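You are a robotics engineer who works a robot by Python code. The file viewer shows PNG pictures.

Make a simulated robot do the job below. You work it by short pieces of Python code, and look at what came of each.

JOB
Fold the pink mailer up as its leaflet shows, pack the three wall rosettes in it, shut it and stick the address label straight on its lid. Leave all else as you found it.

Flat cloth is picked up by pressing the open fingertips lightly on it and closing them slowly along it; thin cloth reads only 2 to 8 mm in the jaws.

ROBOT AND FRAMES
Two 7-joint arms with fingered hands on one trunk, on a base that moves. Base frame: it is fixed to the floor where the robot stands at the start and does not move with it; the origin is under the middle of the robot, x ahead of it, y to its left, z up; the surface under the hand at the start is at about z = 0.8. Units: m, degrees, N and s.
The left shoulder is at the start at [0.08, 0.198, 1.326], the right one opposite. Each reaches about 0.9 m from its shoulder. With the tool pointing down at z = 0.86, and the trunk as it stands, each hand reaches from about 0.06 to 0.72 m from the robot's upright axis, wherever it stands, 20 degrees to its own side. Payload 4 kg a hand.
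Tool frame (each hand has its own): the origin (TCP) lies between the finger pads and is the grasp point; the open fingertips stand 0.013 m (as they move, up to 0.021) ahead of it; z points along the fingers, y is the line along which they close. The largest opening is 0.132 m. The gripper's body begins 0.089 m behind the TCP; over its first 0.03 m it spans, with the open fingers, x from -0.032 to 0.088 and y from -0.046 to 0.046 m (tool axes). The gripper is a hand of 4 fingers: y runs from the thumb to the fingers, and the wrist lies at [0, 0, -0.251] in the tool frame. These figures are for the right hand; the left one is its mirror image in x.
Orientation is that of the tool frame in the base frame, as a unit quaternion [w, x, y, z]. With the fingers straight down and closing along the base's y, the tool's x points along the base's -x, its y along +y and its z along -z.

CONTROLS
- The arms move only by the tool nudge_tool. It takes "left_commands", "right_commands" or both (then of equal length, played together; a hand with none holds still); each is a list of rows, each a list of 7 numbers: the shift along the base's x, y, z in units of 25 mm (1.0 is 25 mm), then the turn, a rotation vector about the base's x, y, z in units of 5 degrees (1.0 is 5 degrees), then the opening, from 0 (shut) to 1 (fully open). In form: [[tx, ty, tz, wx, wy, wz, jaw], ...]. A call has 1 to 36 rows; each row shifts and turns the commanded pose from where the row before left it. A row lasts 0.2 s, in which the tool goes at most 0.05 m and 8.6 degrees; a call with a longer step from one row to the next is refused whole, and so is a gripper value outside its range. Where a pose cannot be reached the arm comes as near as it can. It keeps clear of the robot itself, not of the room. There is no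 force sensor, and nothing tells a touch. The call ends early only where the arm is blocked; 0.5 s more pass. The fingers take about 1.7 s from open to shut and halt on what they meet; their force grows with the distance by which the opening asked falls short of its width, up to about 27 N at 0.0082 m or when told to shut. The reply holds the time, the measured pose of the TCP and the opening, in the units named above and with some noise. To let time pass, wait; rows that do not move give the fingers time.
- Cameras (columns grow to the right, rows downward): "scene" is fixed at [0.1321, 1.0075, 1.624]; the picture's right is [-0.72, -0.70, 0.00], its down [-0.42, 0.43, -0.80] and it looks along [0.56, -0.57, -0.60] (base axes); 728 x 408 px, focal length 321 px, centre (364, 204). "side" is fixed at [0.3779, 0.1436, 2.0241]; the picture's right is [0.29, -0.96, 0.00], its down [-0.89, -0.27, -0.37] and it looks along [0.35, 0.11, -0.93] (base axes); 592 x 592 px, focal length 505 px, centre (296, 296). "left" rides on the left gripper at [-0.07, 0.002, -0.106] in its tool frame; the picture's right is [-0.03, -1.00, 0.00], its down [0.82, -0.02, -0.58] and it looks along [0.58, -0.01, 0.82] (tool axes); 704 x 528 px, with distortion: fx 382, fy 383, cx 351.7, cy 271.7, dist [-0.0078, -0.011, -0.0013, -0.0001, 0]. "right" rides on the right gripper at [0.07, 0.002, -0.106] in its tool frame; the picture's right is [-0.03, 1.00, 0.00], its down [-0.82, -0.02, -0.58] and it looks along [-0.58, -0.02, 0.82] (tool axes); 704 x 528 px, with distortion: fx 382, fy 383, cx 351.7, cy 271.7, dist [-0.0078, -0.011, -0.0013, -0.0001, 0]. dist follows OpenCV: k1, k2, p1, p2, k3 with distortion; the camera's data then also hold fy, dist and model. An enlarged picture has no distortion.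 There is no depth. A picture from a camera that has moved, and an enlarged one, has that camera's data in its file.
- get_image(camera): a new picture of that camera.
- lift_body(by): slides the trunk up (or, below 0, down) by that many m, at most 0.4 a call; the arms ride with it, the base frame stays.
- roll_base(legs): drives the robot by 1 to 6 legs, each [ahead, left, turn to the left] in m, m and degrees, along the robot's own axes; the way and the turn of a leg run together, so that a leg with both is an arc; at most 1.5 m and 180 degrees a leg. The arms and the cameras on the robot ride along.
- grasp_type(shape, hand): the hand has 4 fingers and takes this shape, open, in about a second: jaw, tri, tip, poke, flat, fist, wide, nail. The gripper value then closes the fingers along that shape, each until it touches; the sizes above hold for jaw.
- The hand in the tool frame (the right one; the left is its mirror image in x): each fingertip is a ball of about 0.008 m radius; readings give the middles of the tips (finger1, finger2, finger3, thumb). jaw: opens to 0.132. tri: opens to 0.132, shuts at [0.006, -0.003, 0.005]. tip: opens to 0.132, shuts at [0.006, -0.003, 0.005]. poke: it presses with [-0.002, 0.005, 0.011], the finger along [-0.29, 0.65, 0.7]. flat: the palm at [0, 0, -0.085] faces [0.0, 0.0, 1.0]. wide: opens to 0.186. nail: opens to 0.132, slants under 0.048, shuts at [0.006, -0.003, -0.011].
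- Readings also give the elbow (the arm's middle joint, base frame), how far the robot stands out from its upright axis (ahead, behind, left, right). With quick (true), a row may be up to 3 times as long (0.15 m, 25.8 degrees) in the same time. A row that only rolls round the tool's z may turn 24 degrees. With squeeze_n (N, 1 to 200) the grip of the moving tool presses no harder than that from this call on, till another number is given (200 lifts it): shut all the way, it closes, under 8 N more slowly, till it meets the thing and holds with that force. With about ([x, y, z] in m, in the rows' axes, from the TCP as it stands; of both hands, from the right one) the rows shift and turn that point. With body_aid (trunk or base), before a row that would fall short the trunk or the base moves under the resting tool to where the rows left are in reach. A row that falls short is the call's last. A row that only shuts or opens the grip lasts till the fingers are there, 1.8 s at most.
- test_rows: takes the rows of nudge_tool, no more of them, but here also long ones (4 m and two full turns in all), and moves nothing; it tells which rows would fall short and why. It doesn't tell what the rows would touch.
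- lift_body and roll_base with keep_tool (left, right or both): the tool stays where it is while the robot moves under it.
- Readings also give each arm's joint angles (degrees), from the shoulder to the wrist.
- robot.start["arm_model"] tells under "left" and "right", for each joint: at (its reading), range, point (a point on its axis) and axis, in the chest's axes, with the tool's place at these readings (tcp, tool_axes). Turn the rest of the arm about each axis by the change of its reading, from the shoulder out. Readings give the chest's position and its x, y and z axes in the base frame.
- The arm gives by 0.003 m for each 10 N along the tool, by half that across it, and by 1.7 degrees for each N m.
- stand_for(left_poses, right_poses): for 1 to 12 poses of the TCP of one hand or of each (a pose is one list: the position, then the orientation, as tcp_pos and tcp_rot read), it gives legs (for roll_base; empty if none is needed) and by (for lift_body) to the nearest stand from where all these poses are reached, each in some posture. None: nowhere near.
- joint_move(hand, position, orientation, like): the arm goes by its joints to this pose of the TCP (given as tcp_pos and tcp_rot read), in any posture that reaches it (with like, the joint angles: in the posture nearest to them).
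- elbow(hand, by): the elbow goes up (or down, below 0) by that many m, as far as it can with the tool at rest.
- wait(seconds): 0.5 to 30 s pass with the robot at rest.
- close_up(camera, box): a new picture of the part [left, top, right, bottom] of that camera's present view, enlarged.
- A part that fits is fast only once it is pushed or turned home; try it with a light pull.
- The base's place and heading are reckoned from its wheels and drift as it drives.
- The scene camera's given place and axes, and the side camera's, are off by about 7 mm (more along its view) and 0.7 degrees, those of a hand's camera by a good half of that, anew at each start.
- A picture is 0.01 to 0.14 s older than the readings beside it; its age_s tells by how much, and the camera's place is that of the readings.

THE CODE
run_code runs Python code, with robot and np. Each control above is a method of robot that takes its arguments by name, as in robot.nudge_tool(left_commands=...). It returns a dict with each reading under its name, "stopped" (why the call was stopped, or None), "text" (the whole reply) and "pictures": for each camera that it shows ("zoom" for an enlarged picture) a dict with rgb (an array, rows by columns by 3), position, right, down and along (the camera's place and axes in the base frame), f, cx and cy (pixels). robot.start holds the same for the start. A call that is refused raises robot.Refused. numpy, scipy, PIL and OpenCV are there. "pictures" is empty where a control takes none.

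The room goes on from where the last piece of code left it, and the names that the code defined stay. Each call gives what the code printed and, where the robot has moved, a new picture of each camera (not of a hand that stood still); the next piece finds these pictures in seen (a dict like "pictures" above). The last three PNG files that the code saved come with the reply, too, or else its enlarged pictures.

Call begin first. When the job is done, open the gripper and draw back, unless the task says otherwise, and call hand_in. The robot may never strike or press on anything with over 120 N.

Request:
begin()

```text
The code runs in /workdir/runs/start0.
t: 0.0
left_tcp_pos: [0.3457, 0.476, 0.9994]
left_tcp_rot: [-0.001, 0.0, 1.0, -0.001]
left_grip_width: 0.1319
left_shape: jaw
left_fingertips: [[-0.0185, 0.0739, 0.0052], [0.0191, 0.0745, 0.0049], [0.0181, -0.0735, 0.0049], [-0.0182, -0.0738, 0.0051]]
left_joint angles: [46.4, -25.5, 91.8, 51.9, 105.8, 163.9, 149.4]
left_elbow: [0.1426, 0.267, 1.138]
right_tcp_pos: [0.6098, 0.0847, 1.0927]
right_tcp_rot: [0.001, 0.0, 1.0, 0.0]
right_grip_width: 0.132
right_shape: jaw
right_fingertips: [[0.0179, 0.0736, 0.0045], [-0.0178, 0.0744, 0.005], [-0.0185, -0.0742, 0.0051], [0.0175, -0.0742, 0.005]]
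right_joint angles: [-28.1, 55.6, 24.0, 38.3, 107.0, 162.6, 45.1]
right_elbow: [0.3575, -0.0538, 1.2344]
trunk travel left (down, up): [-0.735, 0.105]
robot x, y, heading: [-0.0024, 0.0045, -0.1]
stands out: [0.671, 0.275, 0.559, 0.287]
chest position: [0.0022, 0.0017, 1.3261]
chest axes: [[1.0, 0.0, -0.0025], [0.0, 1.0, -0.0015], [0.0025, 0.0015, 1.0]]
at 0 s; pictures: scene, right, left, side
```

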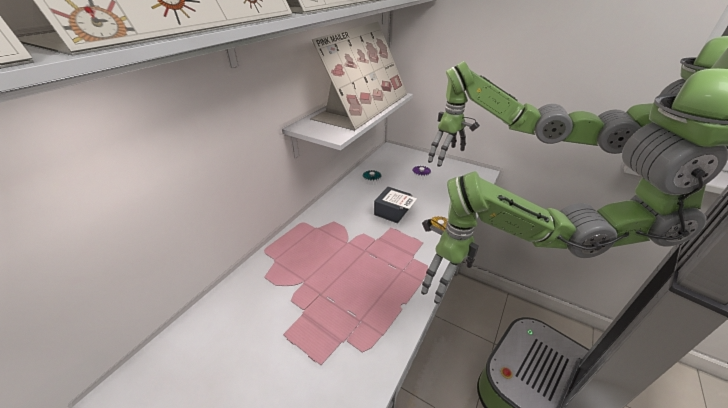

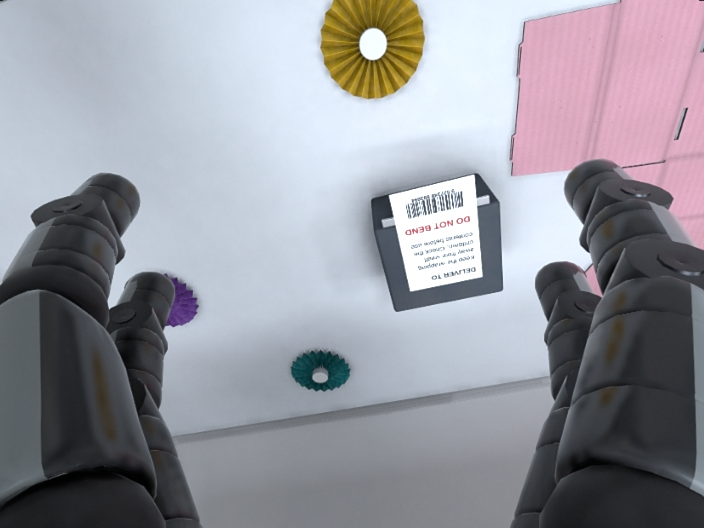

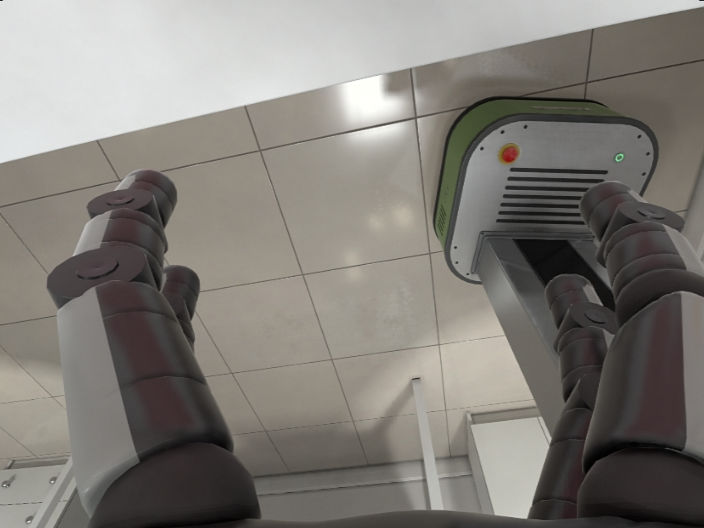

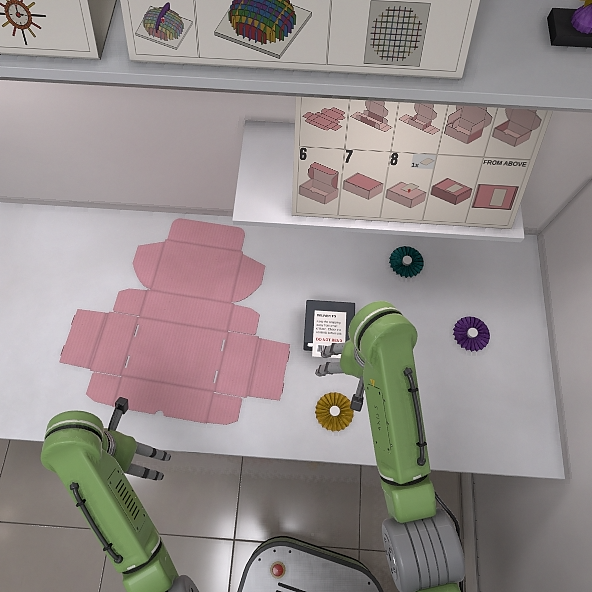

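```python
from PIL import Image
import json
def save(p,name):
    Image.fromarray(np.asarray(p['rgb']).astype(np.uint8)).save(name)
r=robot.close_up(camera='side',box=[290,90,420,220]); save(r['pictures']['zoom'],'a.png')
r=robot.close_up(camera='side',box=[410,90,550,230]); save(r['pictures']['zoom'],'b.png')
r=robot.close_up(camera='scene',box=[305,25,415,135]); save(r['pictures']['zoom'],'c.png')
print(r['text'])
print(robot.start.keys())
print(json.dumps(robot.start['arm_model'],default=str))
```

```text
3.71 times; it has an f, cx and cy of its own
dict_keys(['stopped', 'text', 't', 'left_tcp_pos', 'left_tcp_rot', 'left_grip_width', 'left_shape', 'left_fingertips', 'left_joint angles', 'left_elbow', 'right_tcp_pos', 'right_tcp_rot', 'right_grip_width', 'right_shape', 'right_fingertips', 'right_joint angles', 'right_elbow', 'trunk travel left (down, up)', 'robot x, y, heading', 'stands out', 'chest position', 'chest axes', 'pictures', 'arm_model'])
{"left": {"at": [46.43, -25.51, 91.78, 51.86, 105.81, 163.92, 149.35], "range": [[-107.0, 107.0], [-66.0, 124.0], [-26.0, 95.0], [2.0, 147.0], [-164.0, 164.0], [-164.0, 164.0], [-172.0, 172.0]], "point": [[0.0765, 0.1953, 0.1007], [0.0767, 0.1955, 0.0006], [0.0273, 0.1433, -0.1511], [0.1433, 0.2653, -0.1852], [0.2143, 0.34, -0.1707], [0.3402, 0.4724, -0.0723], [0.3405, 0.4725, -0.1423]], "axis": [[-0.0025, -0.0015, 1.0], [0.7246, -0.6892, 0.0007], [0.7246, -0.6892, 0.0007], [0.7246, -0.6892, 0.0007], [-0.6066, -0.6382, -0.4741], [-0.747, -0.4424, 0.4963], [-0.0039, -0.0022, 1.0]], "slides": [false, false, false, false, false, false, false], "tcp": [0.3412, 0.4729, -0.3237], "tool_axes": [[-1.0, 0.0002, -0.0039], [0.0002, 1.0, 0.0022], [0.0039, 0.0022, -1.0]]}, "right": {"at": [-28.07, 55.55, 23.97, 38.33, 106.98, 162.64,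 45.06], "range": [[-107.0, 107.0], [-66.0, 124.0], [-26.0, 95.0], [2.0, 147.0], [-164.0, 164.0], [-164.0, 164.0], [-172.0, 172.0]], "point": [[0.0765, -0.1997, 0.1001], [0.0768, -0.1996, 0.0], [0.1992, -0.1343, -0.0946], [0.3507, -0.0535, -0.0892], [0.4417, -0.005, -0.0751], [0.6033, 0.0812, 0.0223], [0.6036, 0.0814, -0.0477]], "axis": [[0.0025, 0.0015, -1.0], [0.4705, -0.8824, -0.0002], [0.4705, -0.8824, -0.0002], [0.4705, -0.8824, -0.0002], [0.779, 0.4153, 0.4697], [0.6138, 0.6141, -0.4961], [0.0041, 0.0025, -1.0]], "slides": [false, false, false, false, false, false, false], "tcp": [0.6043, 0.0818, -0.229], "tool_axes": [[-1.0, 0.0002, -0.0041], [0.0002, 1.0, 0.0025], [0.0041, 0.0025, -1.0]]}}
at 0 s; pictures: a.png, b.png, c.png
```

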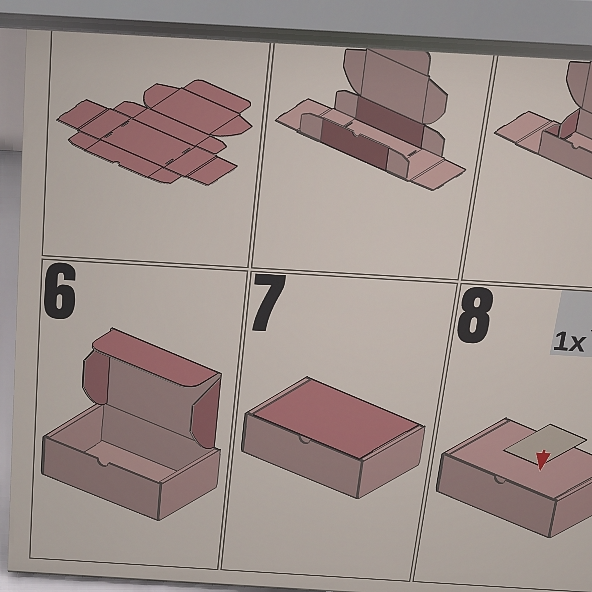

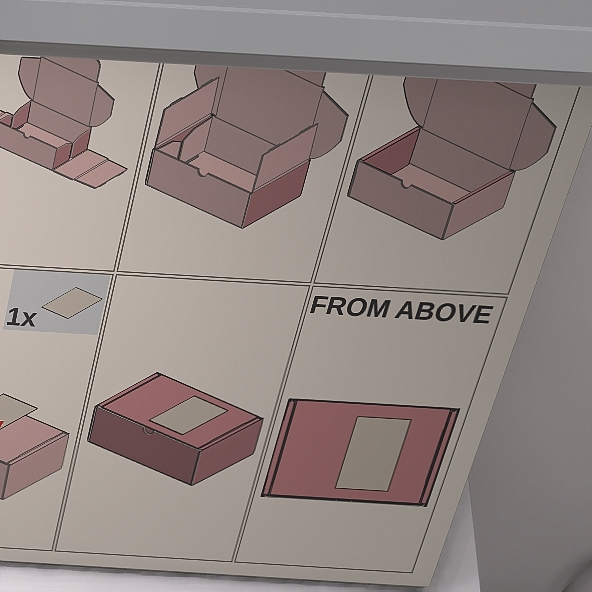

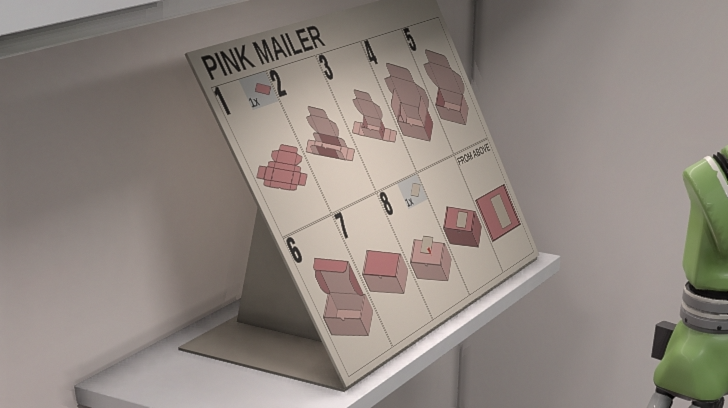

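```python
r=robot.close_up(camera='side',box=[345,95,445,155]); save(r['pictures']['zoom'],'a.png')
r=robot.close_up(camera='side',box=[440,95,545,160]); save(r['pictures']['zoom'],'b.png')
r=robot.close_up(camera='side',box=[50,200,300,450]); save(r['pictures']['zoom'],'c.png'); Z0=r['pictures']['zoom']
print({k:v for k,v in Z0.items() if k!='rgb'})
print({k:v for k,v in robot.start['pictures']['right'].items() if k!='rgb'})
```

```text
{'position': array([0.3779, 0.1436, 2.0241]), 'right': array([ 0.293 , -0.9561,  0.    ]), 'down': array([-0.889 , -0.2724, -0.3682]), 'along': array([ 0.352 ,  0.1079, -0.9298]), 'f': 1195.3, 'cx': 582.5, 'cy': 227.3, 'age_s': 0.052}
{'position': array([0.5393, 0.0881, 1.2005]), 'right': array([ 2.490e-02,  9.997e-01, -3.000e-04]), 'down': array([ 0.8168, -0.0202,  0.5765]), 'along': array([ 0.5763, -0.0146, -0.8171]), 'f': 382.0, 'cx': 351.7, 'cy': 271.7, 'fy': 383.0, 'dist': array([-0.0078, -0.011 , -0.0013, -0.0001,  0.    ]), 'model': 'radial', 'age_s': 0.054}
at 0 s; pictures: a.png, b.png, c.png
```

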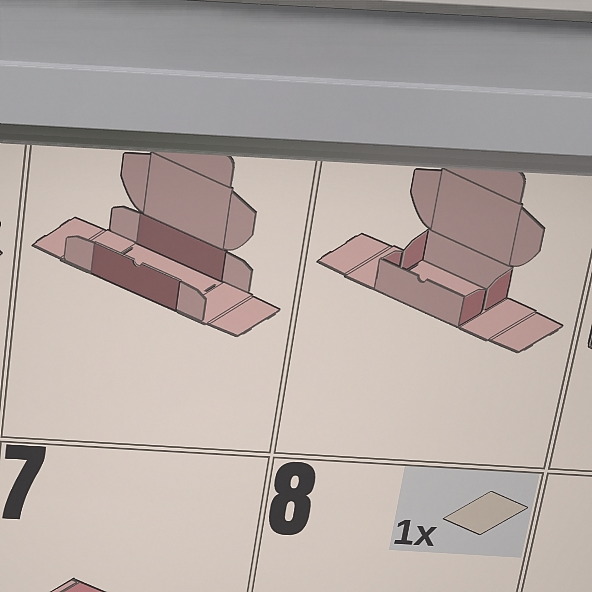

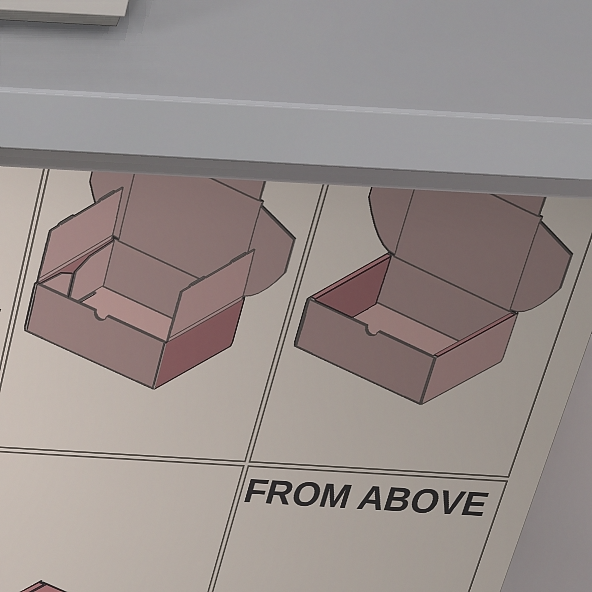

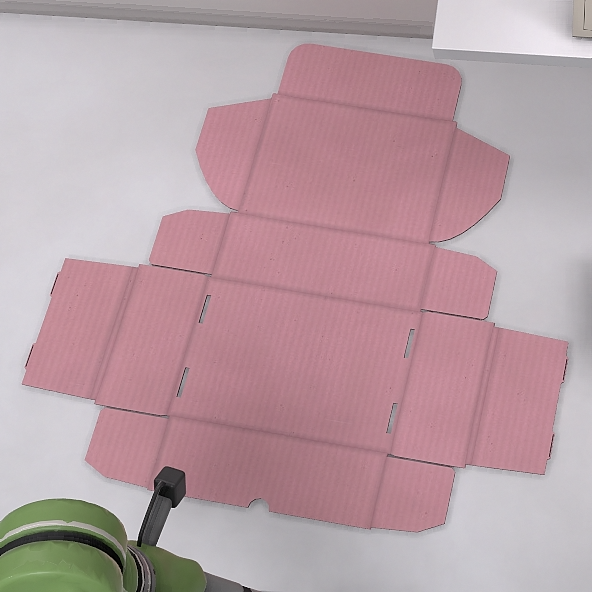

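```python
import cv2
from scipy.spatial.transform import Rotation as Rot
def ray(p,u,v):
    f=p['f']; fy=p.get('fy',f)
    x=(u-p['cx'])/f; y=(v-p['cy'])/fy
    if p.get('dist') is not None:
        K=np.array([[f,0,p['cx']],[0,fy,p['cy']],[0,0,1.]])
        x,y=cv2.undistortPoints(np.array([[[u,v]]],float),K,np.array(p['dist'],float))[0,0]
    d=x*np.array(p['right'])+y*np.array(p['down'])+np.array(p['along'])
    return np.array(p['position'],float), d/np.linalg.norm(d)
def onz(p,u,v,z):
    o,d=ray(p,u,v); return o+d*(z-o[2])/d[2]
def tri(*obs):
    A=np.zeros((3,3));b=np.zeros(3)
    rs=[ray(*o) for o in obs]
    for o,d in rs:
        M=np.eye(3)-np.outer(d,d);A+=M;b+=M@o
    X=np.linalg.solve(A,b)
    return X,[float(np.linalg.norm(np.cross(X-o,d))) for o,d in rs]
def proj(p,X):
    X=np.atleast_2d(np.array(X,float))-np.array(p['position'])
    x=X@np.array(p['right']);y=X@np.array(p['down']);z=X@np.array(p['along'])
    x=x/z;y=y/z
    if p.get('dist') is not None:
        k1,k2,p1,p2,k3=p['dist'];r2=x*x+y*y;s=1+k1*r2+k2*r2*r2
        x,y=x*s+2*p1*x*y+p2*(r2+2*x*x),y*s+p1*(r2+2*y*y)+2*p2*x*y
    return np.c_[x*p['f']+p['cx'],y*p.get('fy',p['f'])+p['cy']]
np.set_printoptions(precision=4,suppress=True,linewidth=150)
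S0=robot.start['pictures']
r=robot.close_up(camera='scene',box=[250,205,440,375]); Z1=r['pictures']['zoom']; save(Z1,'a.png')
r=robot.close_up(camera='right',box=[480,0,704,200]); Z2=r['pictures']['zoom']; save(Z2,'b.png')
r=robot.close_up(camera='right',box=[350,150,530,330]); Z3=r['pictures']['zoom']; save(Z3,'c.png')
print(tri((S0['side'],334,411),(S0['right'],373,44)))
print(tri((S0['side'],406,261),(S0['right'],320,375),(S0['scene'],372,173)))
print(tri((Z0,546,474),(S0['right'],524,22)))
print(tri((Z0,568,342),(S0['right'],512,176)))
```

```text
(array([0.5697, 0.1086, 0.8662]), [0.00657410813057642, 0.006574108130576616])
(array([1.0236, 0.0302, 0.8061]), [0.004143978961053006, 0.007834821317435871, 0.008813860634320547])
(array([0.563 , 0.2382, 0.8128]), [0.007505212227471943, 0.007505212227471915])
(array([0.7112, 0.2655, 0.7821]), [0.0054473528170294995, 0.005447352817029441])
at 0 s; pictures: a.png, b.png, c.png
```

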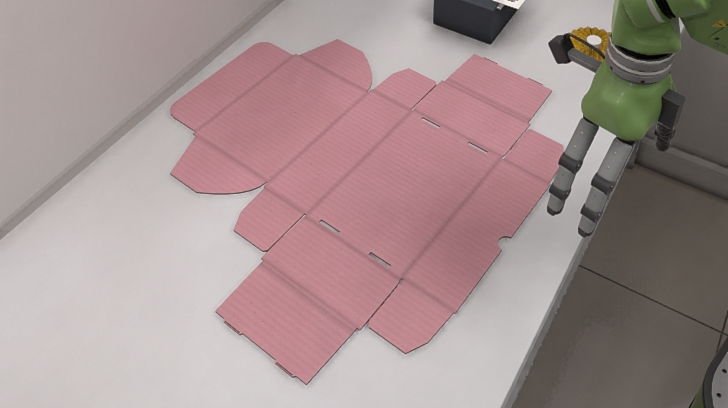

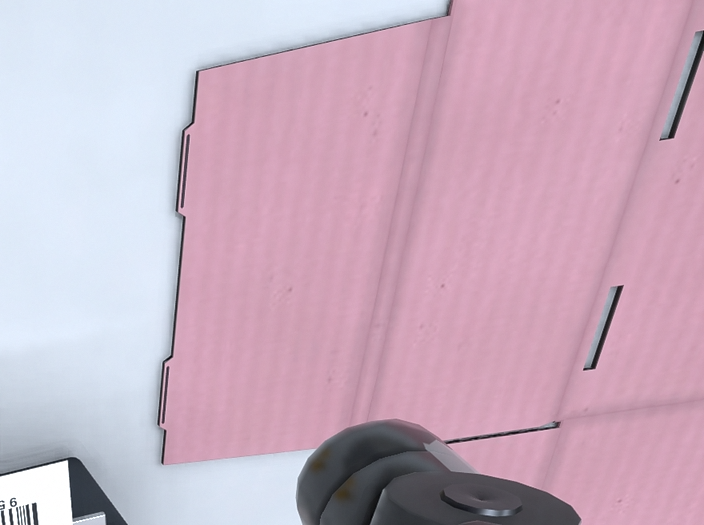

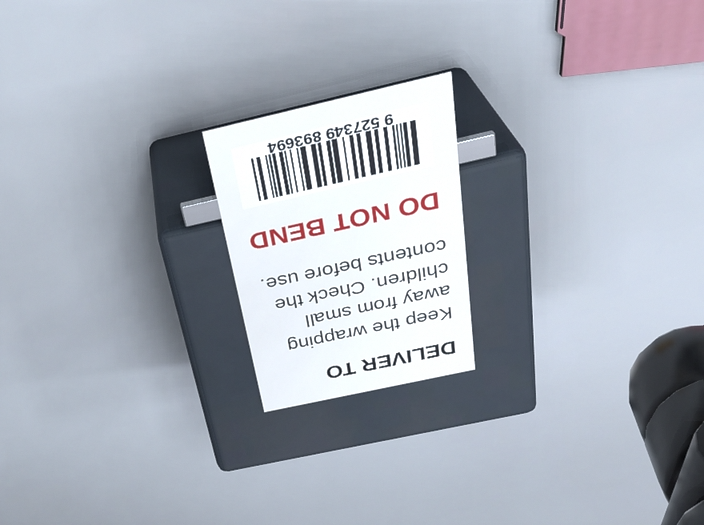

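```python
pairs=[((546,474),(552,91)),((568,342),(474,55)),((23,383),(307,384)),((66,259),(216,311)),((209,108),(170,174)),((510,156),(337,40)),((150,262),(267,251)),((486,319),(435,82))]
for a,b in pairs: print(tri((Z0,*a),(Z1,*b)))
def topview(p,x0,x1,y0,y1,z,res=0.001):
    xs=np.arange(x1,x0,-res); ys=np.arange(y1,y0,-res)
    X,Y=np.meshgrid(xs,ys,indexing='ij')
    uv=proj(p,np.c_[X.ravel(),Y.ravel(),np.full(X.size,z)]).astype(np.float32)
    return cv2.remap(np.asarray(p['rgb']).astype(np.uint8),uv[:,0].reshape(X.shape),uv[:,1].reshape(X.shape),cv2.INTER_CUBIC)
im=topview(S0['side'],0.1,1.3,-0.5,1.1,0.8,0.0016).copy()
for x in np.arange(0.1,1.3,0.1):
    v=int((1.3-x)/0.0016); cv2.line(im,(0,v),(im.shape[1],v),(0,0,255),1); cv2.putText(im,'%.1f'%x,(2,v-2),0,0.4,(0,0,0))
for y in np.arange(-0.5,1.1,0.1):
    u=int((1.1-y)/0.0016); cv2.line(im,(u,0),(u,im.shape[0]),(0,0,255),1); cv2.putText(im,'%.1f'%y,(u+2,12),0,0.4,(0,0,0))
Image.fromarray(im).save('a.png')
```

```text
(array([0.5726, 0.2422, 0.7998]), [0.0004769493416614381, 0.0004769493416614956])
(array([0.7122, 0.2622, 0.8001]), [0.0005695679685253632, 0.0005695679685252087])
(array([0.4988, 0.7929, 0.7997]), [0.0034455463391996396, 0.0034455463391996287])
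(array([0.6388, 0.8119, 0.7991]), [0.002495639388738108, 0.002495639388738134])
(array([0.8559, 0.7385, 0.7965]), [0.002149382191590981, 0.002149382191591197])
(array([0.9018, 0.39  , 0.7973]), [0.000590856834923591, 0.0005908568349232275])
(array([0.6614, 0.722 , 0.8   ]), [0.0033446494410260125, 0.0033446494410262536])
(array([0.7117, 0.354 , 0.8017]), [0.0019490495903473047, 0.0019490495903473888])
at 0 s; pictures: a.png
```

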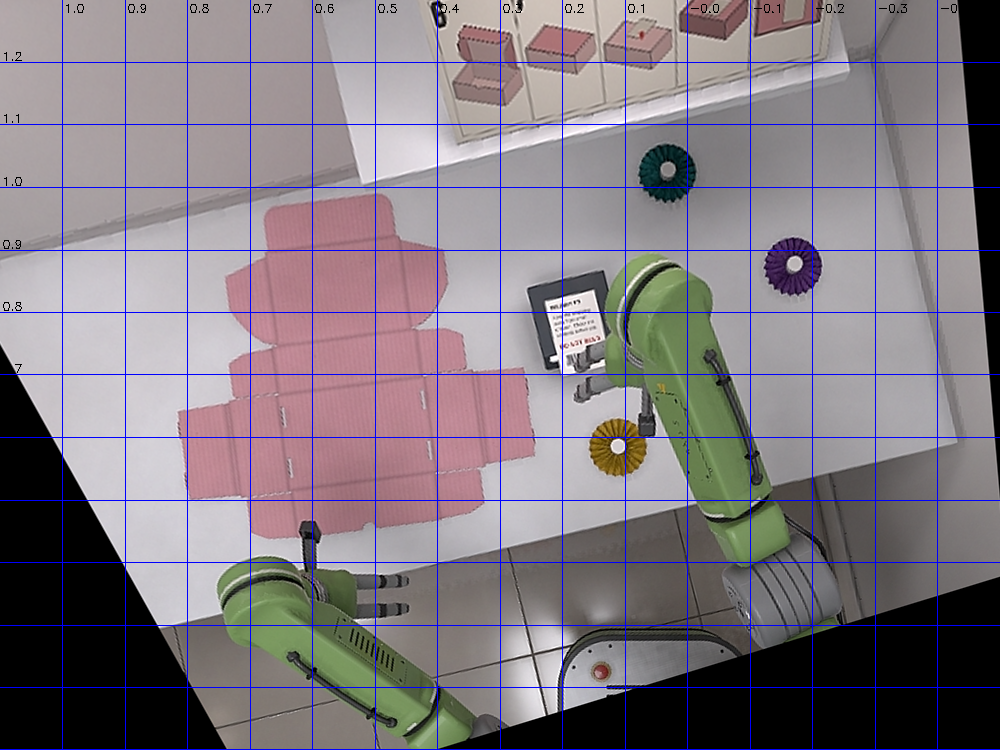

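```python
def frame(c,yaw):
    a=np.radians(yaw); R=np.array([[np.cos(a),-np.sin(a),0],[np.sin(a),np.cos(a),0],[0,0,1]])
    return np.array(c,float),R
def rect(p,F,x0,x1,y0,y1,z=0,res=0.0006,grid=0.05):
    c,R=F
    xs=np.arange(x1,x0,-res); ys=np.arange(y1,y0,-res)
    X,Y=np.meshgrid(xs,ys,indexing='ij')
    P=np.c_[X.ravel(),Y.ravel(),np.full(X.size,z)]@R.T+c
    uv=proj(p,P).astype(np.float32)
    im=cv2.remap(np.asarray(p['rgb']).astype(np.uint8),uv[:,0].reshape(X.shape),uv[:,1].reshape(X.shape),cv2.INTER_CUBIC).copy()
    if grid:
        ov=im.copy()
        for x in np.arange(np.ceil(x0/grid)*grid,x1,grid):
            v=int(round((x1-x)/res)); cv2.line(ov,(0,v),(im.shape[1],v),(0,0,255),1); cv2.putText(im,'%d'%round(x*1000),(2,v-2),0,0.4,(0,0,0));cv2.putText(ov,'%d'%round(x*1000),(2,v-2),0,0.4,(0,0,0))
        for y in np.arange(np.ceil(y0/grid)*grid,y1,grid):
            u=int(round((y1-y)/res)); cv2.line(ov,(u,0),(u,im.shape[0]),(0,0,255),1); cv2.putText(im,'%d'%round(y*1000),(u+2,12),0,0.4,(0,0,0));cv2.putText(ov,'%d'%round(y*1000),(u+2,12),0,0.4,(0,0,0))
        im=cv2.addWeighted(im,0.65,ov,0.35,0)
    return im
P=[onz(Z0,*a,0.8) for a,b in pairs[:4]]
c=np.mean(P,0); d=(P[2]+P[3]-P[0]-P[1]); yaw=np.degrees(np.arctan2(-d[0],d[1])); print(c,yaw,np.linalg.norm(d)/2)
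FM=frame(c,yaw)
Image.fromarray(rect(Z0,FM,-0.18,0.42,-0.3,0.3,res=0.0006)).save('a.png')
def loc(F,X): return (np.array(X)-F[0])@F[1]
def glob(F,x): return F[0]+F[1]@np.array(x,float)
names=dict(baseFL=(168,416),baseFR=(387,453),baseBL=(211,274),baseBR=(421,310),lidBL=(236,211),lidBR=(432,242),lidFL=(274,94),lidFR=(456,122),tuckL=(296,45),tuckR=(455,65),wingL1=(209,108),wingL2=(196,149),wingR1=(510,156),wingR2=(501,199),earBL=(150,262),earBL2=(164,216),earBL3=(190,209),earBR=(486,319),earBR2=(497,272),earFL=(86,459),earFL2=(100,408),earFR=(445,523),earFR2=(454,467),frontR=(371,527),outLF=(95,403),outLB=(140,265),outRF=(465,467),outRB=(495,323),slot1a=(209,295),slot1b=(201,323),slot2a=(187,368),slot2b=(179,396),slot3a=(413,329),slot3b=(406,358),slot4a=(396,403),slot4b=(389,432))
for k,v in names.items(): print(k,(loc(FM,onz(Z0,*v,0.8))*1000).round(1))
```

```text
[0.6066 0.5279 0.8   ] 7.281948420528907 0.5562507259771206
baseFL [-78.1 117.8   0. ]
baseFR [ -77.  -114.7    0. ]
baseBL [ 80.1 117.8   0. ]
baseBR [  78.8 -115.6    0. ]
lidBL [156.2 111.4   0. ]
lidBR [ 157.1 -110.4    0. ]
lidFL [304.7 108.3   0. ]
lidFR [ 305.  -105.9    0. ]
tuckL [371.7  99.9  -0. ]
tuckR [377.2 -89.4   0. ]
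wingL1 [274.5 177.    0. ]
wingL2 [221.9 176.8   0. ]
wingR1 [ 273.5 -174.8    0. ]
wingR2 [ 220.1 -175.     0. ]
earBL [ 82.2 187.2   0. ]
earBL2 [136.9 188.2   0. ]
earBL3 [149.9 162.3   0. ]
earBR [  80.7 -186.2    0. ]
earBR2 [ 134.9 -187.4   -0. ]
earFL [-135.2  187.3   -0. ]
earFL2 [-81.9 189.9   0. ]
earFR [-135.7 -188.2    0. ]
earFR2 [ -79.4 -185.4    0. ]
frontR [-152.1 -115.9    0. ]
outLF [-77.7 196.7   0. ]
outLB [ 77.1 196.9   0. ]
outRF [ -77.5 -196.5    0. ]
outRB [  78.  -196.6    0. ]
slot1a [ 56.6 113.2   0. ]
slot1b [ 24.8 112.7   0. ]
slot2a [-25.4 113.2   0. ]
slot2b [-55.8 112.7   0. ]
slot3a [  56.6 -111.8    0. ]
slot3b [  24.3 -111.6    0. ]
slot4a [ -24.7 -112.1    0. ]
slot4b [ -55.5 -111.8    0. ]
at 0 s; pictures: a.png
```

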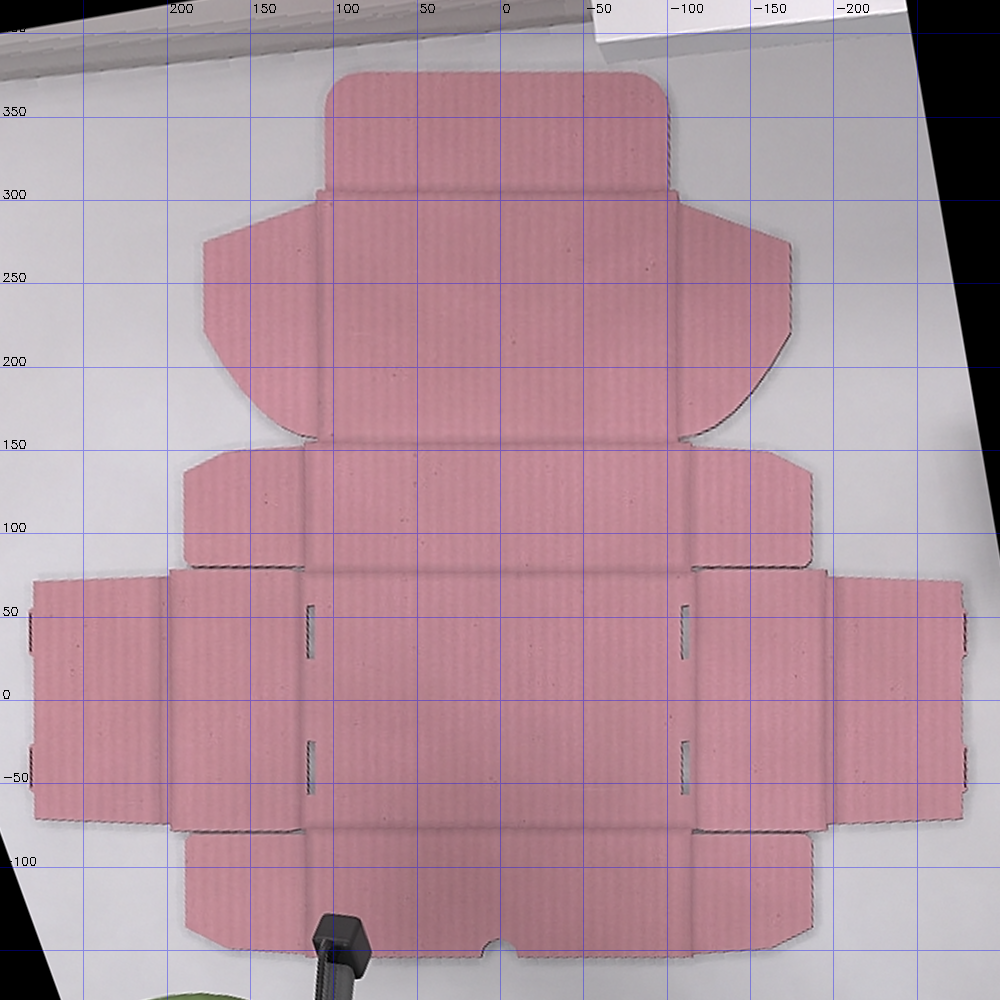

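```python
s,sc=S0['side'],S0['scene']
print('small shelf FL',tri((s,233,219),(sc,341,146)))
print('small shelf BL',tri((s,245,121),(sc,283,129)))
print('small shelf FR',tri((s,524,235),(sc,411,95)))
print('table FR',tri((s,566,478),(sc,502,171)), onz(s,566,478,0.8))
print('table BR',tri((s,540,236),(sc,386,141)))
for uv in [(0,438),(200,452),(566,478),(0,203),(230,221)]: print(uv,onz(s,*uv,0.8),loc(FM,onz(s,*uv,0.8)))
print('purple',tri((s,472,333),(sc,422,168)))
print('yellow',onz(s,334,411,0.825))
AM=robot.start['arm_model']
def fk(h,q,full=False):
    m=AM[h]; R=np.eye(3); t=np.zeros(3); pts=[];axs=[]
    for i in range(7):
        p=R@np.array(m['point'][i])+t; a=R@np.array(m['axis'][i]); a/=np.linalg.norm(a)
        pts.append(p);axs.append(a)
        Ri=Rot.from_rotvec(a*np.radians(q[i]-m['at'][i])).as_matrix()
        R=Ri@R; t=Ri@(t-p)+p
    P=R@np.array(m['tcp'])+t; O=R@np.array(m['tool_axes']).T
    return (P,O,np.array(pts),np.array(axs)) if full else (P,O)
for h in ['left','right']:
    P,O,pts,axs=fk(h,[0,0,0,0,0,0,0],True); print(h,P,O,pts,axs,sep='\n')
```

```text
small shelf FL (array([0.8195, 0.4068, 1.1662]), [0.0012836098750333453, 0.0012836098750329634])
small shelf BL (array([1.0506, 0.4625, 1.1684]), [1.587268841000059e-05, 1.587268841008025e-05])
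small shelf FR (array([ 0.9587, -0.1386,  1.1618]), [0.004119060309006164, 0.004119060309006157])
table FR (array([ 0.592 , -0.4306,  0.8087]), [0.0011756927743166857, 0.001175692774316841]) [ 0.5947 -0.4344  0.8   ]
table BR (array([ 1.2172, -0.2992,  0.7978]), [0.009148626338419582, 0.009148626338419822])
(0, 438) [0.2951 0.8447 0.8   ] [-0.2688  0.3538  0.    ]
(200, 452) [0.4032 0.3847 0.8   ] [-0.22   -0.1163  0.    ]
(566, 478) [ 0.5947 -0.4344  0.8   ] [-0.1338 -0.953   0.    ]
(0, 203) [0.8664 1.1643 0.8   ] [0.3383 0.5983 0.    ]
(230, 221) [1.0015 0.526  0.8   ] [ 0.3914 -0.0519  0.    ]
purple (array([ 0.8719, -0.1636,  0.8207]), [0.0047393720770337495, 0.0047393720770338476])
yellow [0.5808 0.1127 0.825 ]
left
[ 0.079   0.1969 -0.8917]
[[-0.0001  1.      0.0026]
 [ 1.      0.0001  0.0016]
 [ 0.0016  0.0026 -1.    ]]
[[ 0.0765  0.1953  0.1007]
 [ 0.0768  0.1955  0.0006]
 [ 0.0772  0.1957 -0.1673]
 [ 0.1136  0.196  -0.3351]
 [ 0.0778  0.1962 -0.4328]
 [ 0.0783  0.1965 -0.6403]
 [ 0.0786  0.1966 -0.7103]]
[[-0.0025 -0.0015  1.    ]
 [ 0.0001 -1.     -0.0016]
 [ 0.0001 -1.     -0.0016]
 [ 0.0001 -1.     -0.0016]
 [-0.0027 -0.0016  1.    ]
 [-0.0012 -0.8667  0.4988]
 [-0.0026 -0.0016  1.    ]]
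right
[ 0.0789 -0.1982 -0.8923]
[[ 0.0001  1.      0.0024]
 [ 1.     -0.0002  0.0016]
 [ 0.0016  0.0024 -1.    ]]
[[ 0.0765 -0.1997  0.1001]
 [ 0.0768 -0.1996 -0.    ]
 [ 0.0772 -0.1993 -0.1679]
 [ 0.1136 -0.1991 -0.3358]
 [ 0.0779 -0.1989 -0.4335]
 [ 0.0784 -0.1987 -0.641 ]
 [ 0.0786 -0.1986 -0.711 ]]
[[ 0.0025  0.0015 -1.    ]
 [-0.0001 -1.     -0.0016]
 [-0.0001 -1.     -0.0016]
 [-0.0001 -1.     -0.0016]
 [ 0.0025  0.0016 -1.    ]
 [ 0.0011 -0.8651 -0.5016]
 [ 0.0024  0.0016 -1.    ]]
at 0 s; pictures: none, as the robot has not moved
```

```python
import time
def plane(p,a,b):
    o,d1=ray(p,*a);_,d2=ray(p,*b);n=np.cross(d1,d2);n/=np.linalg.norm(n);return n,n@o
n1,d1=plane(s,(0,80),(592,108)); n2,d2=plane(sc,(0,92),(400,8))
for y in (0.2,0.6): print(np.linalg.solve(np.array([n1,n2,[0,1,0]]),[d1,d2,y]))
def q2R(q): return Rot.from_quat([q[1],q[2],q[3],q[0]]).as_matrix()
def R2q(R):
    q=Rot.from_matrix(R).as_quat(); return [float(q[3]),float(q[0]),float(q[1]),float(q[2])]
ST=dict(robot.start)
def upd(r):
    for k,v in r.items():
        if k not in('pictures',): ST[k]=v
    return r
def pose(h): return np.array(ST[h+'_tcp_pos'],float),q2R(ST[h+'_tcp_rot'])
def chest(): return np.array(ST['chest position'],float),np.array(ST['chest axes'],float).T
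for h in ['left','right']:
    c,Rc=chest(); P,O=fk(h,ST[h+'_joint angles']); print(c+Rc@P,pose(h)[0])
r=robot.test_rows(right_commands=[[-8,-10,0,0,0,0,1]]); print(r['text'])
r=robot.test_rows(left_commands=[[0,-4,4,0,0,0,1],[0,0,0,0,0,18,1],[0,0,0,0,0,18,1]]); print(r['text'])
r=robot.test_rows(left_commands=[[0,-4,4,0,0,0,1],[0,0,0,0,0,-18,1],[0,0,0,0,0,-18,1]]); print(r['text'])
print({k:v for k,v in r.items() if k!='text'})
```

```text
[0.8684 0.2    1.5051]
[0.7689 0.6    1.5081]
[0.3428 0.4742 1.0013] [0.3457 0.476  0.9994]
[0.606  0.0835 1.0961] [0.6098 0.0847 1.0927]
right hand would fall short: row 1 (row 1: joint 3, 6 at its end (1 is at the shoulder); short by 0.172 m and 0.0 degrees; no clear posture reaches the last pose from here; it does with the base -0.141 m ahead and 0.141 to the left; it does with the tool turned by [0.0, -30.0, 0.0] degrees about the base axes; with body_aid the robot looks for a place from which the rows are in reach)
right fingertips at the last pose, as now bent (base frame): [[0.39, -0.092, 1.089], [0.426, -0.092, 1.089], [0.426, -0.24, 1.089], [0.39, -0.24, 1.089]]
left hand would fall short: row 1, 2, 3 (row 1: joint 3, 6 at its end (1 is at the shoulder); short by 0.131 m and 0.0 degrees; no clear posture reaches the last pose from here; it does with the base -0.2 m ahead and 0.0 to the left; with body_aid the robot looks for a place from which the rows are in reach)
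left fingertips at the last pose, as now bent (base frame): [[0.327, 0.301, 1.094], [0.363, 0.301, 1.094], [0.363, 0.449, 1.094], [0.327, 0.449, 1.094]]
left hand would fall short: row 1, 2, 3 (row 1: joint 3, 6 at its end (1 is at the shoulder); short by 0.131 m and 0.0 degrees; no clear posture reaches the last pose from here; it does with the base -0.2 m ahead and 0.0 to the left; with body_aid the robot looks for a place from which the rows are in reach)
left fingertips at the last pose, as now bent (base frame): [[0.327, 0.301, 1.094], [0.363, 0.301, 1.094], [0.363, 0.449, 1.094], [0.327, 0.449, 1.094]]
{'stopped': None, 'left hand would fall short': 'row 1, 2, 3 (row 1: joint 3, 6 at its end (1 is at the shoulder); short by 0.131 m and 0.0 degrees; no clear posture reaches the last pose from here; it does with the base -0.2 m ahead and 0.0 to the left; with body_aid the robot looks for a place from which the rows are in reach)', 'left fingertips at the last pose, as now bent (base frame)': [[0.327, 0.301, 1.094], [0.363, 0.301, 1.094], [0.363, 0.449, 1.094], [0.327, 0.449, 1.094]], 'pictures': {}}
at 0 s; pictures: scene, side
```

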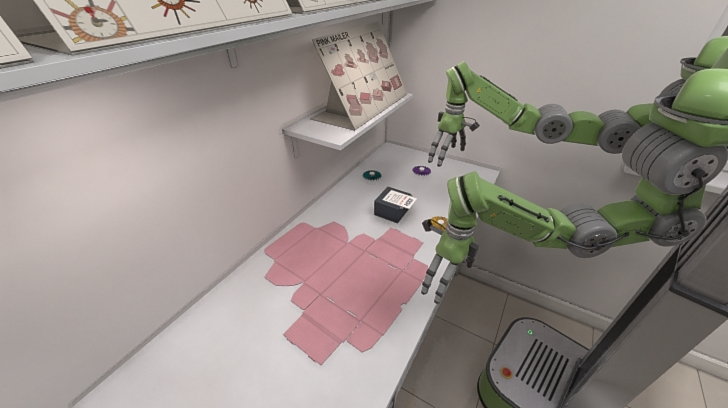

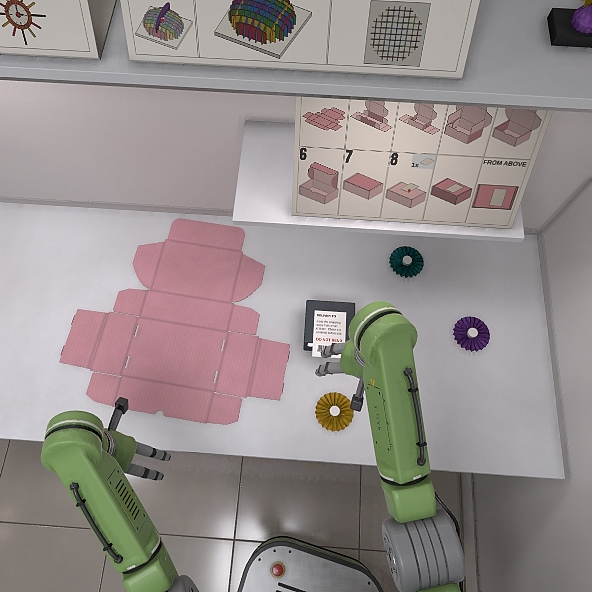

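```python
def rv2R(v):
    th=np.linalg.norm(v)
    if th<1e-12: return np.eye(3)
    k=v/th;K=np.array([[0,-k[2],k[1]],[k[2],0,-k[0]],[-k[1],k[0],0]]);return np.eye(3)+np.sin(th)*K+(1-np.cos(th))*K@K
AMn={h:dict(point=np.array(AM[h]['point']),axis=np.array(AM[h]['axis'])/np.linalg.norm(AM[h]['axis'],axis=1)[:,None],at=np.array(AM[h]['at']),tcp=np.array(AM[h]['tcp']),O=Rot.from_matrix(np.array(AM[h]['tool_axes']).T).as_matrix(),rng=np.array(AM[h]['range'])) for h in('left','right')}
def fk(h,q,full=False):
    m=AMn[h]; R=np.eye(3); t=np.zeros(3); pts=np.zeros((7,3));axs=np.zeros((7,3))
    dq=np.radians(np.array(q)-m['at'])
    for i in range(7):
        p=R@m['point'][i]+t; a=R@m['axis'][i]
        pts[i]=p;axs[i]=a
        Ri=rv2R(a*dq[i]); R=Ri@R; t=Ri@(t-p)+p
    P=R@m['tcp']+t; O=R@m['O']
    return (P,O,pts,axs) if full else (P,O)
def R2rv(R): return Rot.from_matrix(R).as_rotvec()
def ik(h,P,O,q0,ch=None,iters=60,margin=1.0):
    c,Rc=ch if ch is not None else chest()
    Pl=Rc.T@(np.array(P)-c); Ol=Rc.T@O
    lo=AMn[h]['rng'][:,0]+margin; hi=AMn[h]['rng'][:,1]-margin
    q=np.clip(np.array(q0,float),lo,hi)
    for it in range(iters):
        p,o,pts,axs=fk(h,q,True)
        e=np.r_[Pl-p,0.3*R2rv(Ol@o.T)]
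        if np.linalg.norm(e)<2e-4: break
        J=np.r_[np.cross(axs,p-pts).T,0.3*axs.T]
        act=np.ones(7)
        for k in range(4):
            Ja=J*act; dq=Ja.T@np.linalg.solve(Ja@Ja.T+4e-4*np.eye(6),e)
            bad=((q<=lo+1e-6)&(dq<0))|((q>=hi-1e-6)&(dq>0))
            if not bad.any(): break
            act[bad]=0
        dq=np.degrees(dq); mx=np.abs(dq).max()
        if mx>20: dq*=20/mx
        q=np.clip(q+dq,lo,hi)
    return q,float(np.linalg.norm(e))
rng=np.random.default_rng(0)
def ikall(h,P,O,ch=None,n=12):
    out=[]
    for i in range(n):
        q0=rng.uniform(AMn[h]['rng'][:,0],AMn[h]['rng'][:,1])*0.8; q0[0]=0
        q,e=ik(h,P,O,q0,ch)
        if e<1e-3: out.append(q.round(0))
    return out
Rdown={'right':q2R([0,0,1,0]),'left':q2R([0,1,0,0])}
t0=time.time()
for zc in (1.326,1.43):
  for z in (0.81,0.9,1.0):
    print('chest',zc,'z',z)
    for y in (0.15,0.0,-0.15,-0.3):
        row=''
        for x in np.arange(0.2,0.8,0.05):
            q,e=ik('right',[x,y,z],Rdown['right'],[-10,20,50,40,100,140,45],(np.array([0,0,zc]),np.eye(3)))
            row+=(' %4d'%q[5] if e<1e-3 else '    .')
        print('%5.2f'%y,row)
print(time.time()-t0)
```

```text
chest 1.326 z 0.81
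 0.15   137  135  132  128  123  118  109   91    .    .    .    .    .
 0.00   134  134  133  132  130  127  122  116  105    .    .    .    .
-0.15   119  124  127  128  128  127  124  120  112   99    .    .    .
-0.30   116  120  123  125  125  124  122  117  110   95    .    .    .
chest 1.326 z 0.9
 0.15   155  156  154  154  148  142  133  121    .    .    .    .    .
 0.00   159  159  160  157  153  149  144  137  127  112    .    .    .
-0.15   147  149  150  150  149  147  143  138  132  121    .    .    .
-0.30   142  139  141  143  143  142  140  135  128  118    .    .    .
chest 1.326 z 1.0
 0.15   163  161  159  160  158  160  156  145  126    .    .    .    .
 0.00     .    .    .    .  162  161  162  158  149  134    .    .    .
-0.15     .    .    .    .    .  162  163  159  151  140  124    .    .
-0.30     .    .    .    .    .  161  158  153  146  136  119    .    .
chest 1.43 z 0.81
 0.15   107  106  104  101   96   87    .    .    .    .    .    .    .
 0.00   106  106  107  106  105  102   96   86    .    .    .    .    .
-0.15    96  100  103  105  105  104  101   95   80    .    .    .    .
-0.30    96   99  102  103  103  102   99   92   72    .    .    .    .
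chest 1.43 z 0.9
 0.15   133  130  128  124  120  114  105    .    .    .    .    .    .
 0.00   130  130  129  128  127  123  119  112  101    .    .    .    .
-0.15   115  120  123  125  125  124  121  117  109   94    .    .    .
-0.30   113  117  120  122  122  121  119  114  106   88    .    .    .
chest 1.43 z 1.0
 0.15   155  155  153  153  147  141  132  120    .    .    .    .    .
 0.00   159  158  159  156  152  148  143  136  126  111    .    .    .
-0.15   145  147  149  149  148  146  143  138  131  121    .    .    .
-0.30   141  138  141  143  143  142  139  134  128  117    .    .    .
4.1167988777160645
at 0 s; pictures: none, as the robot has not moved
```

```python
CMD={h:list(pose(h))+[1.0] for h in('left','right')}
def sync(h=None):
    for k in ([h] if h else ['left','right']):
        CMD[k][0],CMD[k][1]=pose(k)
def _rows(h,wps,ns):
    P,O,j=CMD[h]; rows=[]
    for (P1,O1,j1),n in zip(wps,ns):
        dv=(P1-P)/n; rv=np.degrees(R2rv(O1@O.T))/n
        for k in range(n):
            rows.append([*(dv/0.025),*(rv/5),float(np.clip(j+(j1-j)*(k+1)/n,0,1))])
        P,O,j=P1,O1,j1
    return [[float(x) for x in r] for r in rows],[P,O,j]
def _fill(h,wps):
    P,O,j=CMD[h]; out=[]
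    for w in wps:
        w=list(w)+[None]*(3-len(w)) if w is not None else [None]*3
        P=np.array(w[0],float) if w[0] is not None else P
        O=w[1] if w[1] is not None else O
        j=w[2] if w[2] is not None else j
        out.append((P,O,j))
    return out
def go(left=None,right=None,step=0.02,astep=6,jstep=0.15,test=False,quiet=False,**kw):
    W={h:_fill(h,w) for h,w in(('left',left),('right',right)) if w is not None}
    m=max(len(w) for w in W.values())
    for h in W: W[h]+= [W[h][-1]]*(m-len(W[h]))
    ns=[]
    for i in range(m):
        n=1
        for h in W:
            P,O,j=CMD[h] if i==0 else W[h][i-1]; P1,O1,j1=W[h][i]
            n=max(n,int(np.ceil(np.linalg.norm(P1-P)/step-1e-6)),int(np.ceil(np.degrees(np.linalg.norm(R2rv(O1@O.T)))/astep-1e-6)),int(np.ceil(abs(j1-j)/jstep-1e-6)))
        ns.append(n)
    if test:
        ns=[1]*m
        r=robot.test_rows(**{h+'_commands':_rows(h,W[h],ns)[0] for h in W}); print(r['text']); return r
    RR={h:_rows(h,W[h],ns) for h in W}; N=sum(ns); ok=True
    for a in range(0,N,36):
        r=upd(robot.nudge_tool(**{h+'_commands':RR[h][0][a:a+36] for h in W},**kw))
        global LAST; LAST=r
        if r['stopped'] or 'short' in r['text'] or 'blocked' in r['text']:
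            print('STOPPED',r['stopped']); print('\n'.join(l for l in r['text'].split('\n') if 'joint angles' not in l and 'fingertips' not in l and 'chest' not in l)); ok=False; break
    for h in W:
        if ok: CMD[h]=RR[h][1]
        else: CMD[h][2]=RR[h][0][min(a+35,N-1)][6]; sync(h)
        if not quiet: rep(h)
    return ok
def rep(h):
    P,O=pose(h)
    print(h,'M:',(loc(FM,P)*1000).round(1),'err',((P-CMD[h][0])@FM[1]*1000).round(1),'aerr',np.degrees(R2rv(O@CMD[h][1].T)@FM[1]).round(1),'w',ST[h+'_grip_width'],'q',np.round(ST[h+'_joint angles']).astype(int))
go(right=[([0.55,-0.02,1.02],),([0.5,-0.16,1.0],Rdown['right'])],step=0.03)
print(LAST['text'])
```

```text
right M: [-197.6 -669.1  200.8] err [-4.7 -0.3  0.8] aerr [ 0.1 -0.1  0. ] w 0.132 q [ -5 -14  80  51 111 158  26]
t: 2.5
left_tcp_pos: [0.346, 0.4762, 0.9975]
left_tcp_rot: [-0.001, 0.0, 1.0, -0.001]
left_grip_width: 0.1319
left_shape: jaw
left_fingertips: [[-0.0185, 0.0739, 0.0052], [0.0191, 0.0745, 0.0049], [0.0181, -0.0735, 0.0049], [-0.0182, -0.0738, 0.0051]]
left_joint angles: [46.4, -23.9, 84.5, 56.7, 108.3, 161.3, 151.9]
left_elbow: [0.146, 0.2656, 1.1437]
right_tcp_pos: [0.4954, -0.1609, 1.0008]
right_tcp_rot: [0.001, 0.0, 1.0, 0.001]
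right_grip_width: 0.132
right_shape: jaw
right_fingertips: [[0.0179, 0.0736, 0.0045], [-0.0178, 0.0744, 0.005], [-0.0185, -0.0742, 0.0051], [0.0175, -0.0742, 0.005]]
right_joint angles: [-4.8, -14.3, 80.2, 50.7, 111.3, 158.1, 26.0]
right_elbow: [0.2067, -0.1862, 1.1476]
right joints allow a turn about the tool's z of: [150.0, -200.0]
trunk travel left (down, up): [-0.735, 0.105]
robot x, y, heading: [-0.0024, 0.0045, -0.1]
stands out: [0.555, 0.275, 0.558, 0.275]
chest position: [0.0016, 0.0005, 1.3477]
chest axes: [[1.0, 0.0001, -0.0013], [-0.0001, 1.0, -0.0003], [0.0013, 0.0003, 1.0]]
at 2 s; pictures: scene, right, side
```

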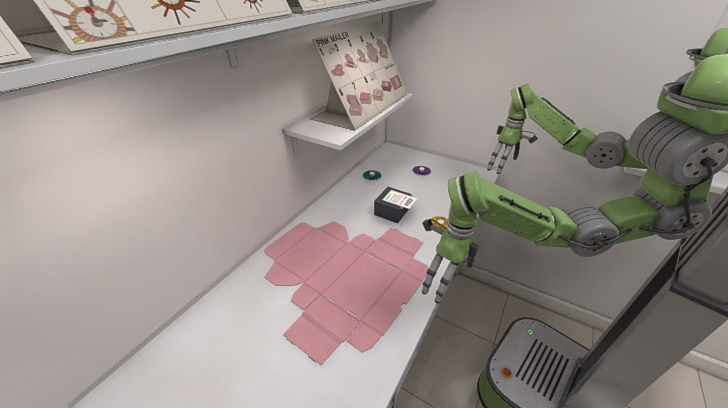

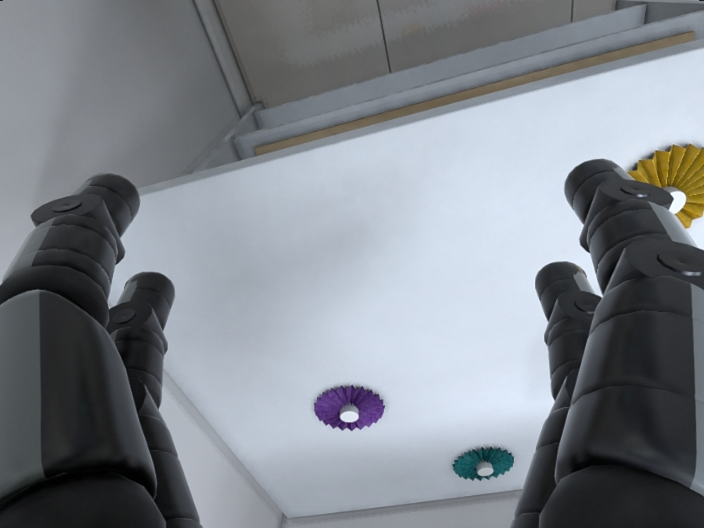

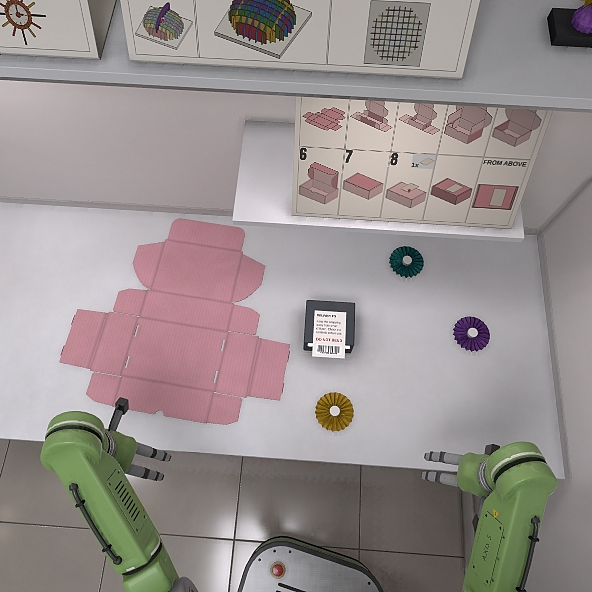

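```python
tgt=glob(FM,[-0.51,0,0]); x,y,hd=ST['robot x, y, heading']; print(tgt)
r=upd(robot.roll_base(legs=[[0.0,0.25,0],[float(tgt[0]-x)*0.5,float(tgt[1]-y-0.25),0]])); print(r['stopped'],r['robot x, y, heading'])
r=upd(robot.roll_base(legs=[[0,0,7.3-r['robot x, y, heading'][2]]])); print(r['stopped'],r['robot x, y, heading'])
x,y,hd=ST['robot x, y, heading']; d=frame([0,0,0],hd)[1].T@np.array([tgt[0]-x,tgt[1]-y,0])
r=upd(robot.roll_base(legs=[[float(d[0]),float(d[1]),0]])); print(r['text']); sync()
```

```text
[0.1007 0.4633 0.8   ]
None [0.0509, 0.4585, -0.1]
None [0.0528, 0.4581, 7.0]
t: 9.1
left_tcp_pos: [0.3852, 0.9792, 0.9965]
left_tcp_rot: [-0.004, -0.063, 0.998, -0.001]
left_grip_width: 0.1319
left_shape: jaw
left_fingertips: [[-0.0185, 0.0739, 0.0052], [0.0191, 0.0745, 0.0049], [0.0181, -0.0735, 0.0049], [-0.0182, -0.0738, 0.0051]]
left_joint angles: [46.3, -23.9, 84.5, 56.6, 108.2, 161.3, 151.9]
left_elbow: [0.2122, 0.7453, 1.1436]
right_tcp_pos: [0.6145, 0.3664, 0.9991]
right_tcp_rot: [-0.002, -0.063, 0.998, -0.001]
right_grip_width: 0.132
right_shape: jaw
right_fingertips: [[0.0179, 0.0736, 0.0045], [-0.0178, 0.0744, 0.005], [-0.0185, -0.0742, 0.0051], [0.0175, -0.0742, 0.005]]
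right_joint angles: [-4.9, -14.1, 80.3, 50.2, 111.0, 158.2, 25.9]
right_elbow: [0.3263, 0.3023, 1.1481]
trunk travel left (down, up): [-0.757, 0.083]
robot x, y, heading: [0.0993, 0.4621, 7.0]
stands out: [0.56, 0.275, 0.559, 0.275]
chest position: [0.1063, 0.465, 1.3469]
chest axes: [[0.9918, 0.1274, -0.0052], [-0.1274, 0.9919, -0.0007], [0.005, 0.0014, 1.0]]
at 9 s; pictures: scene, right, left, side
```

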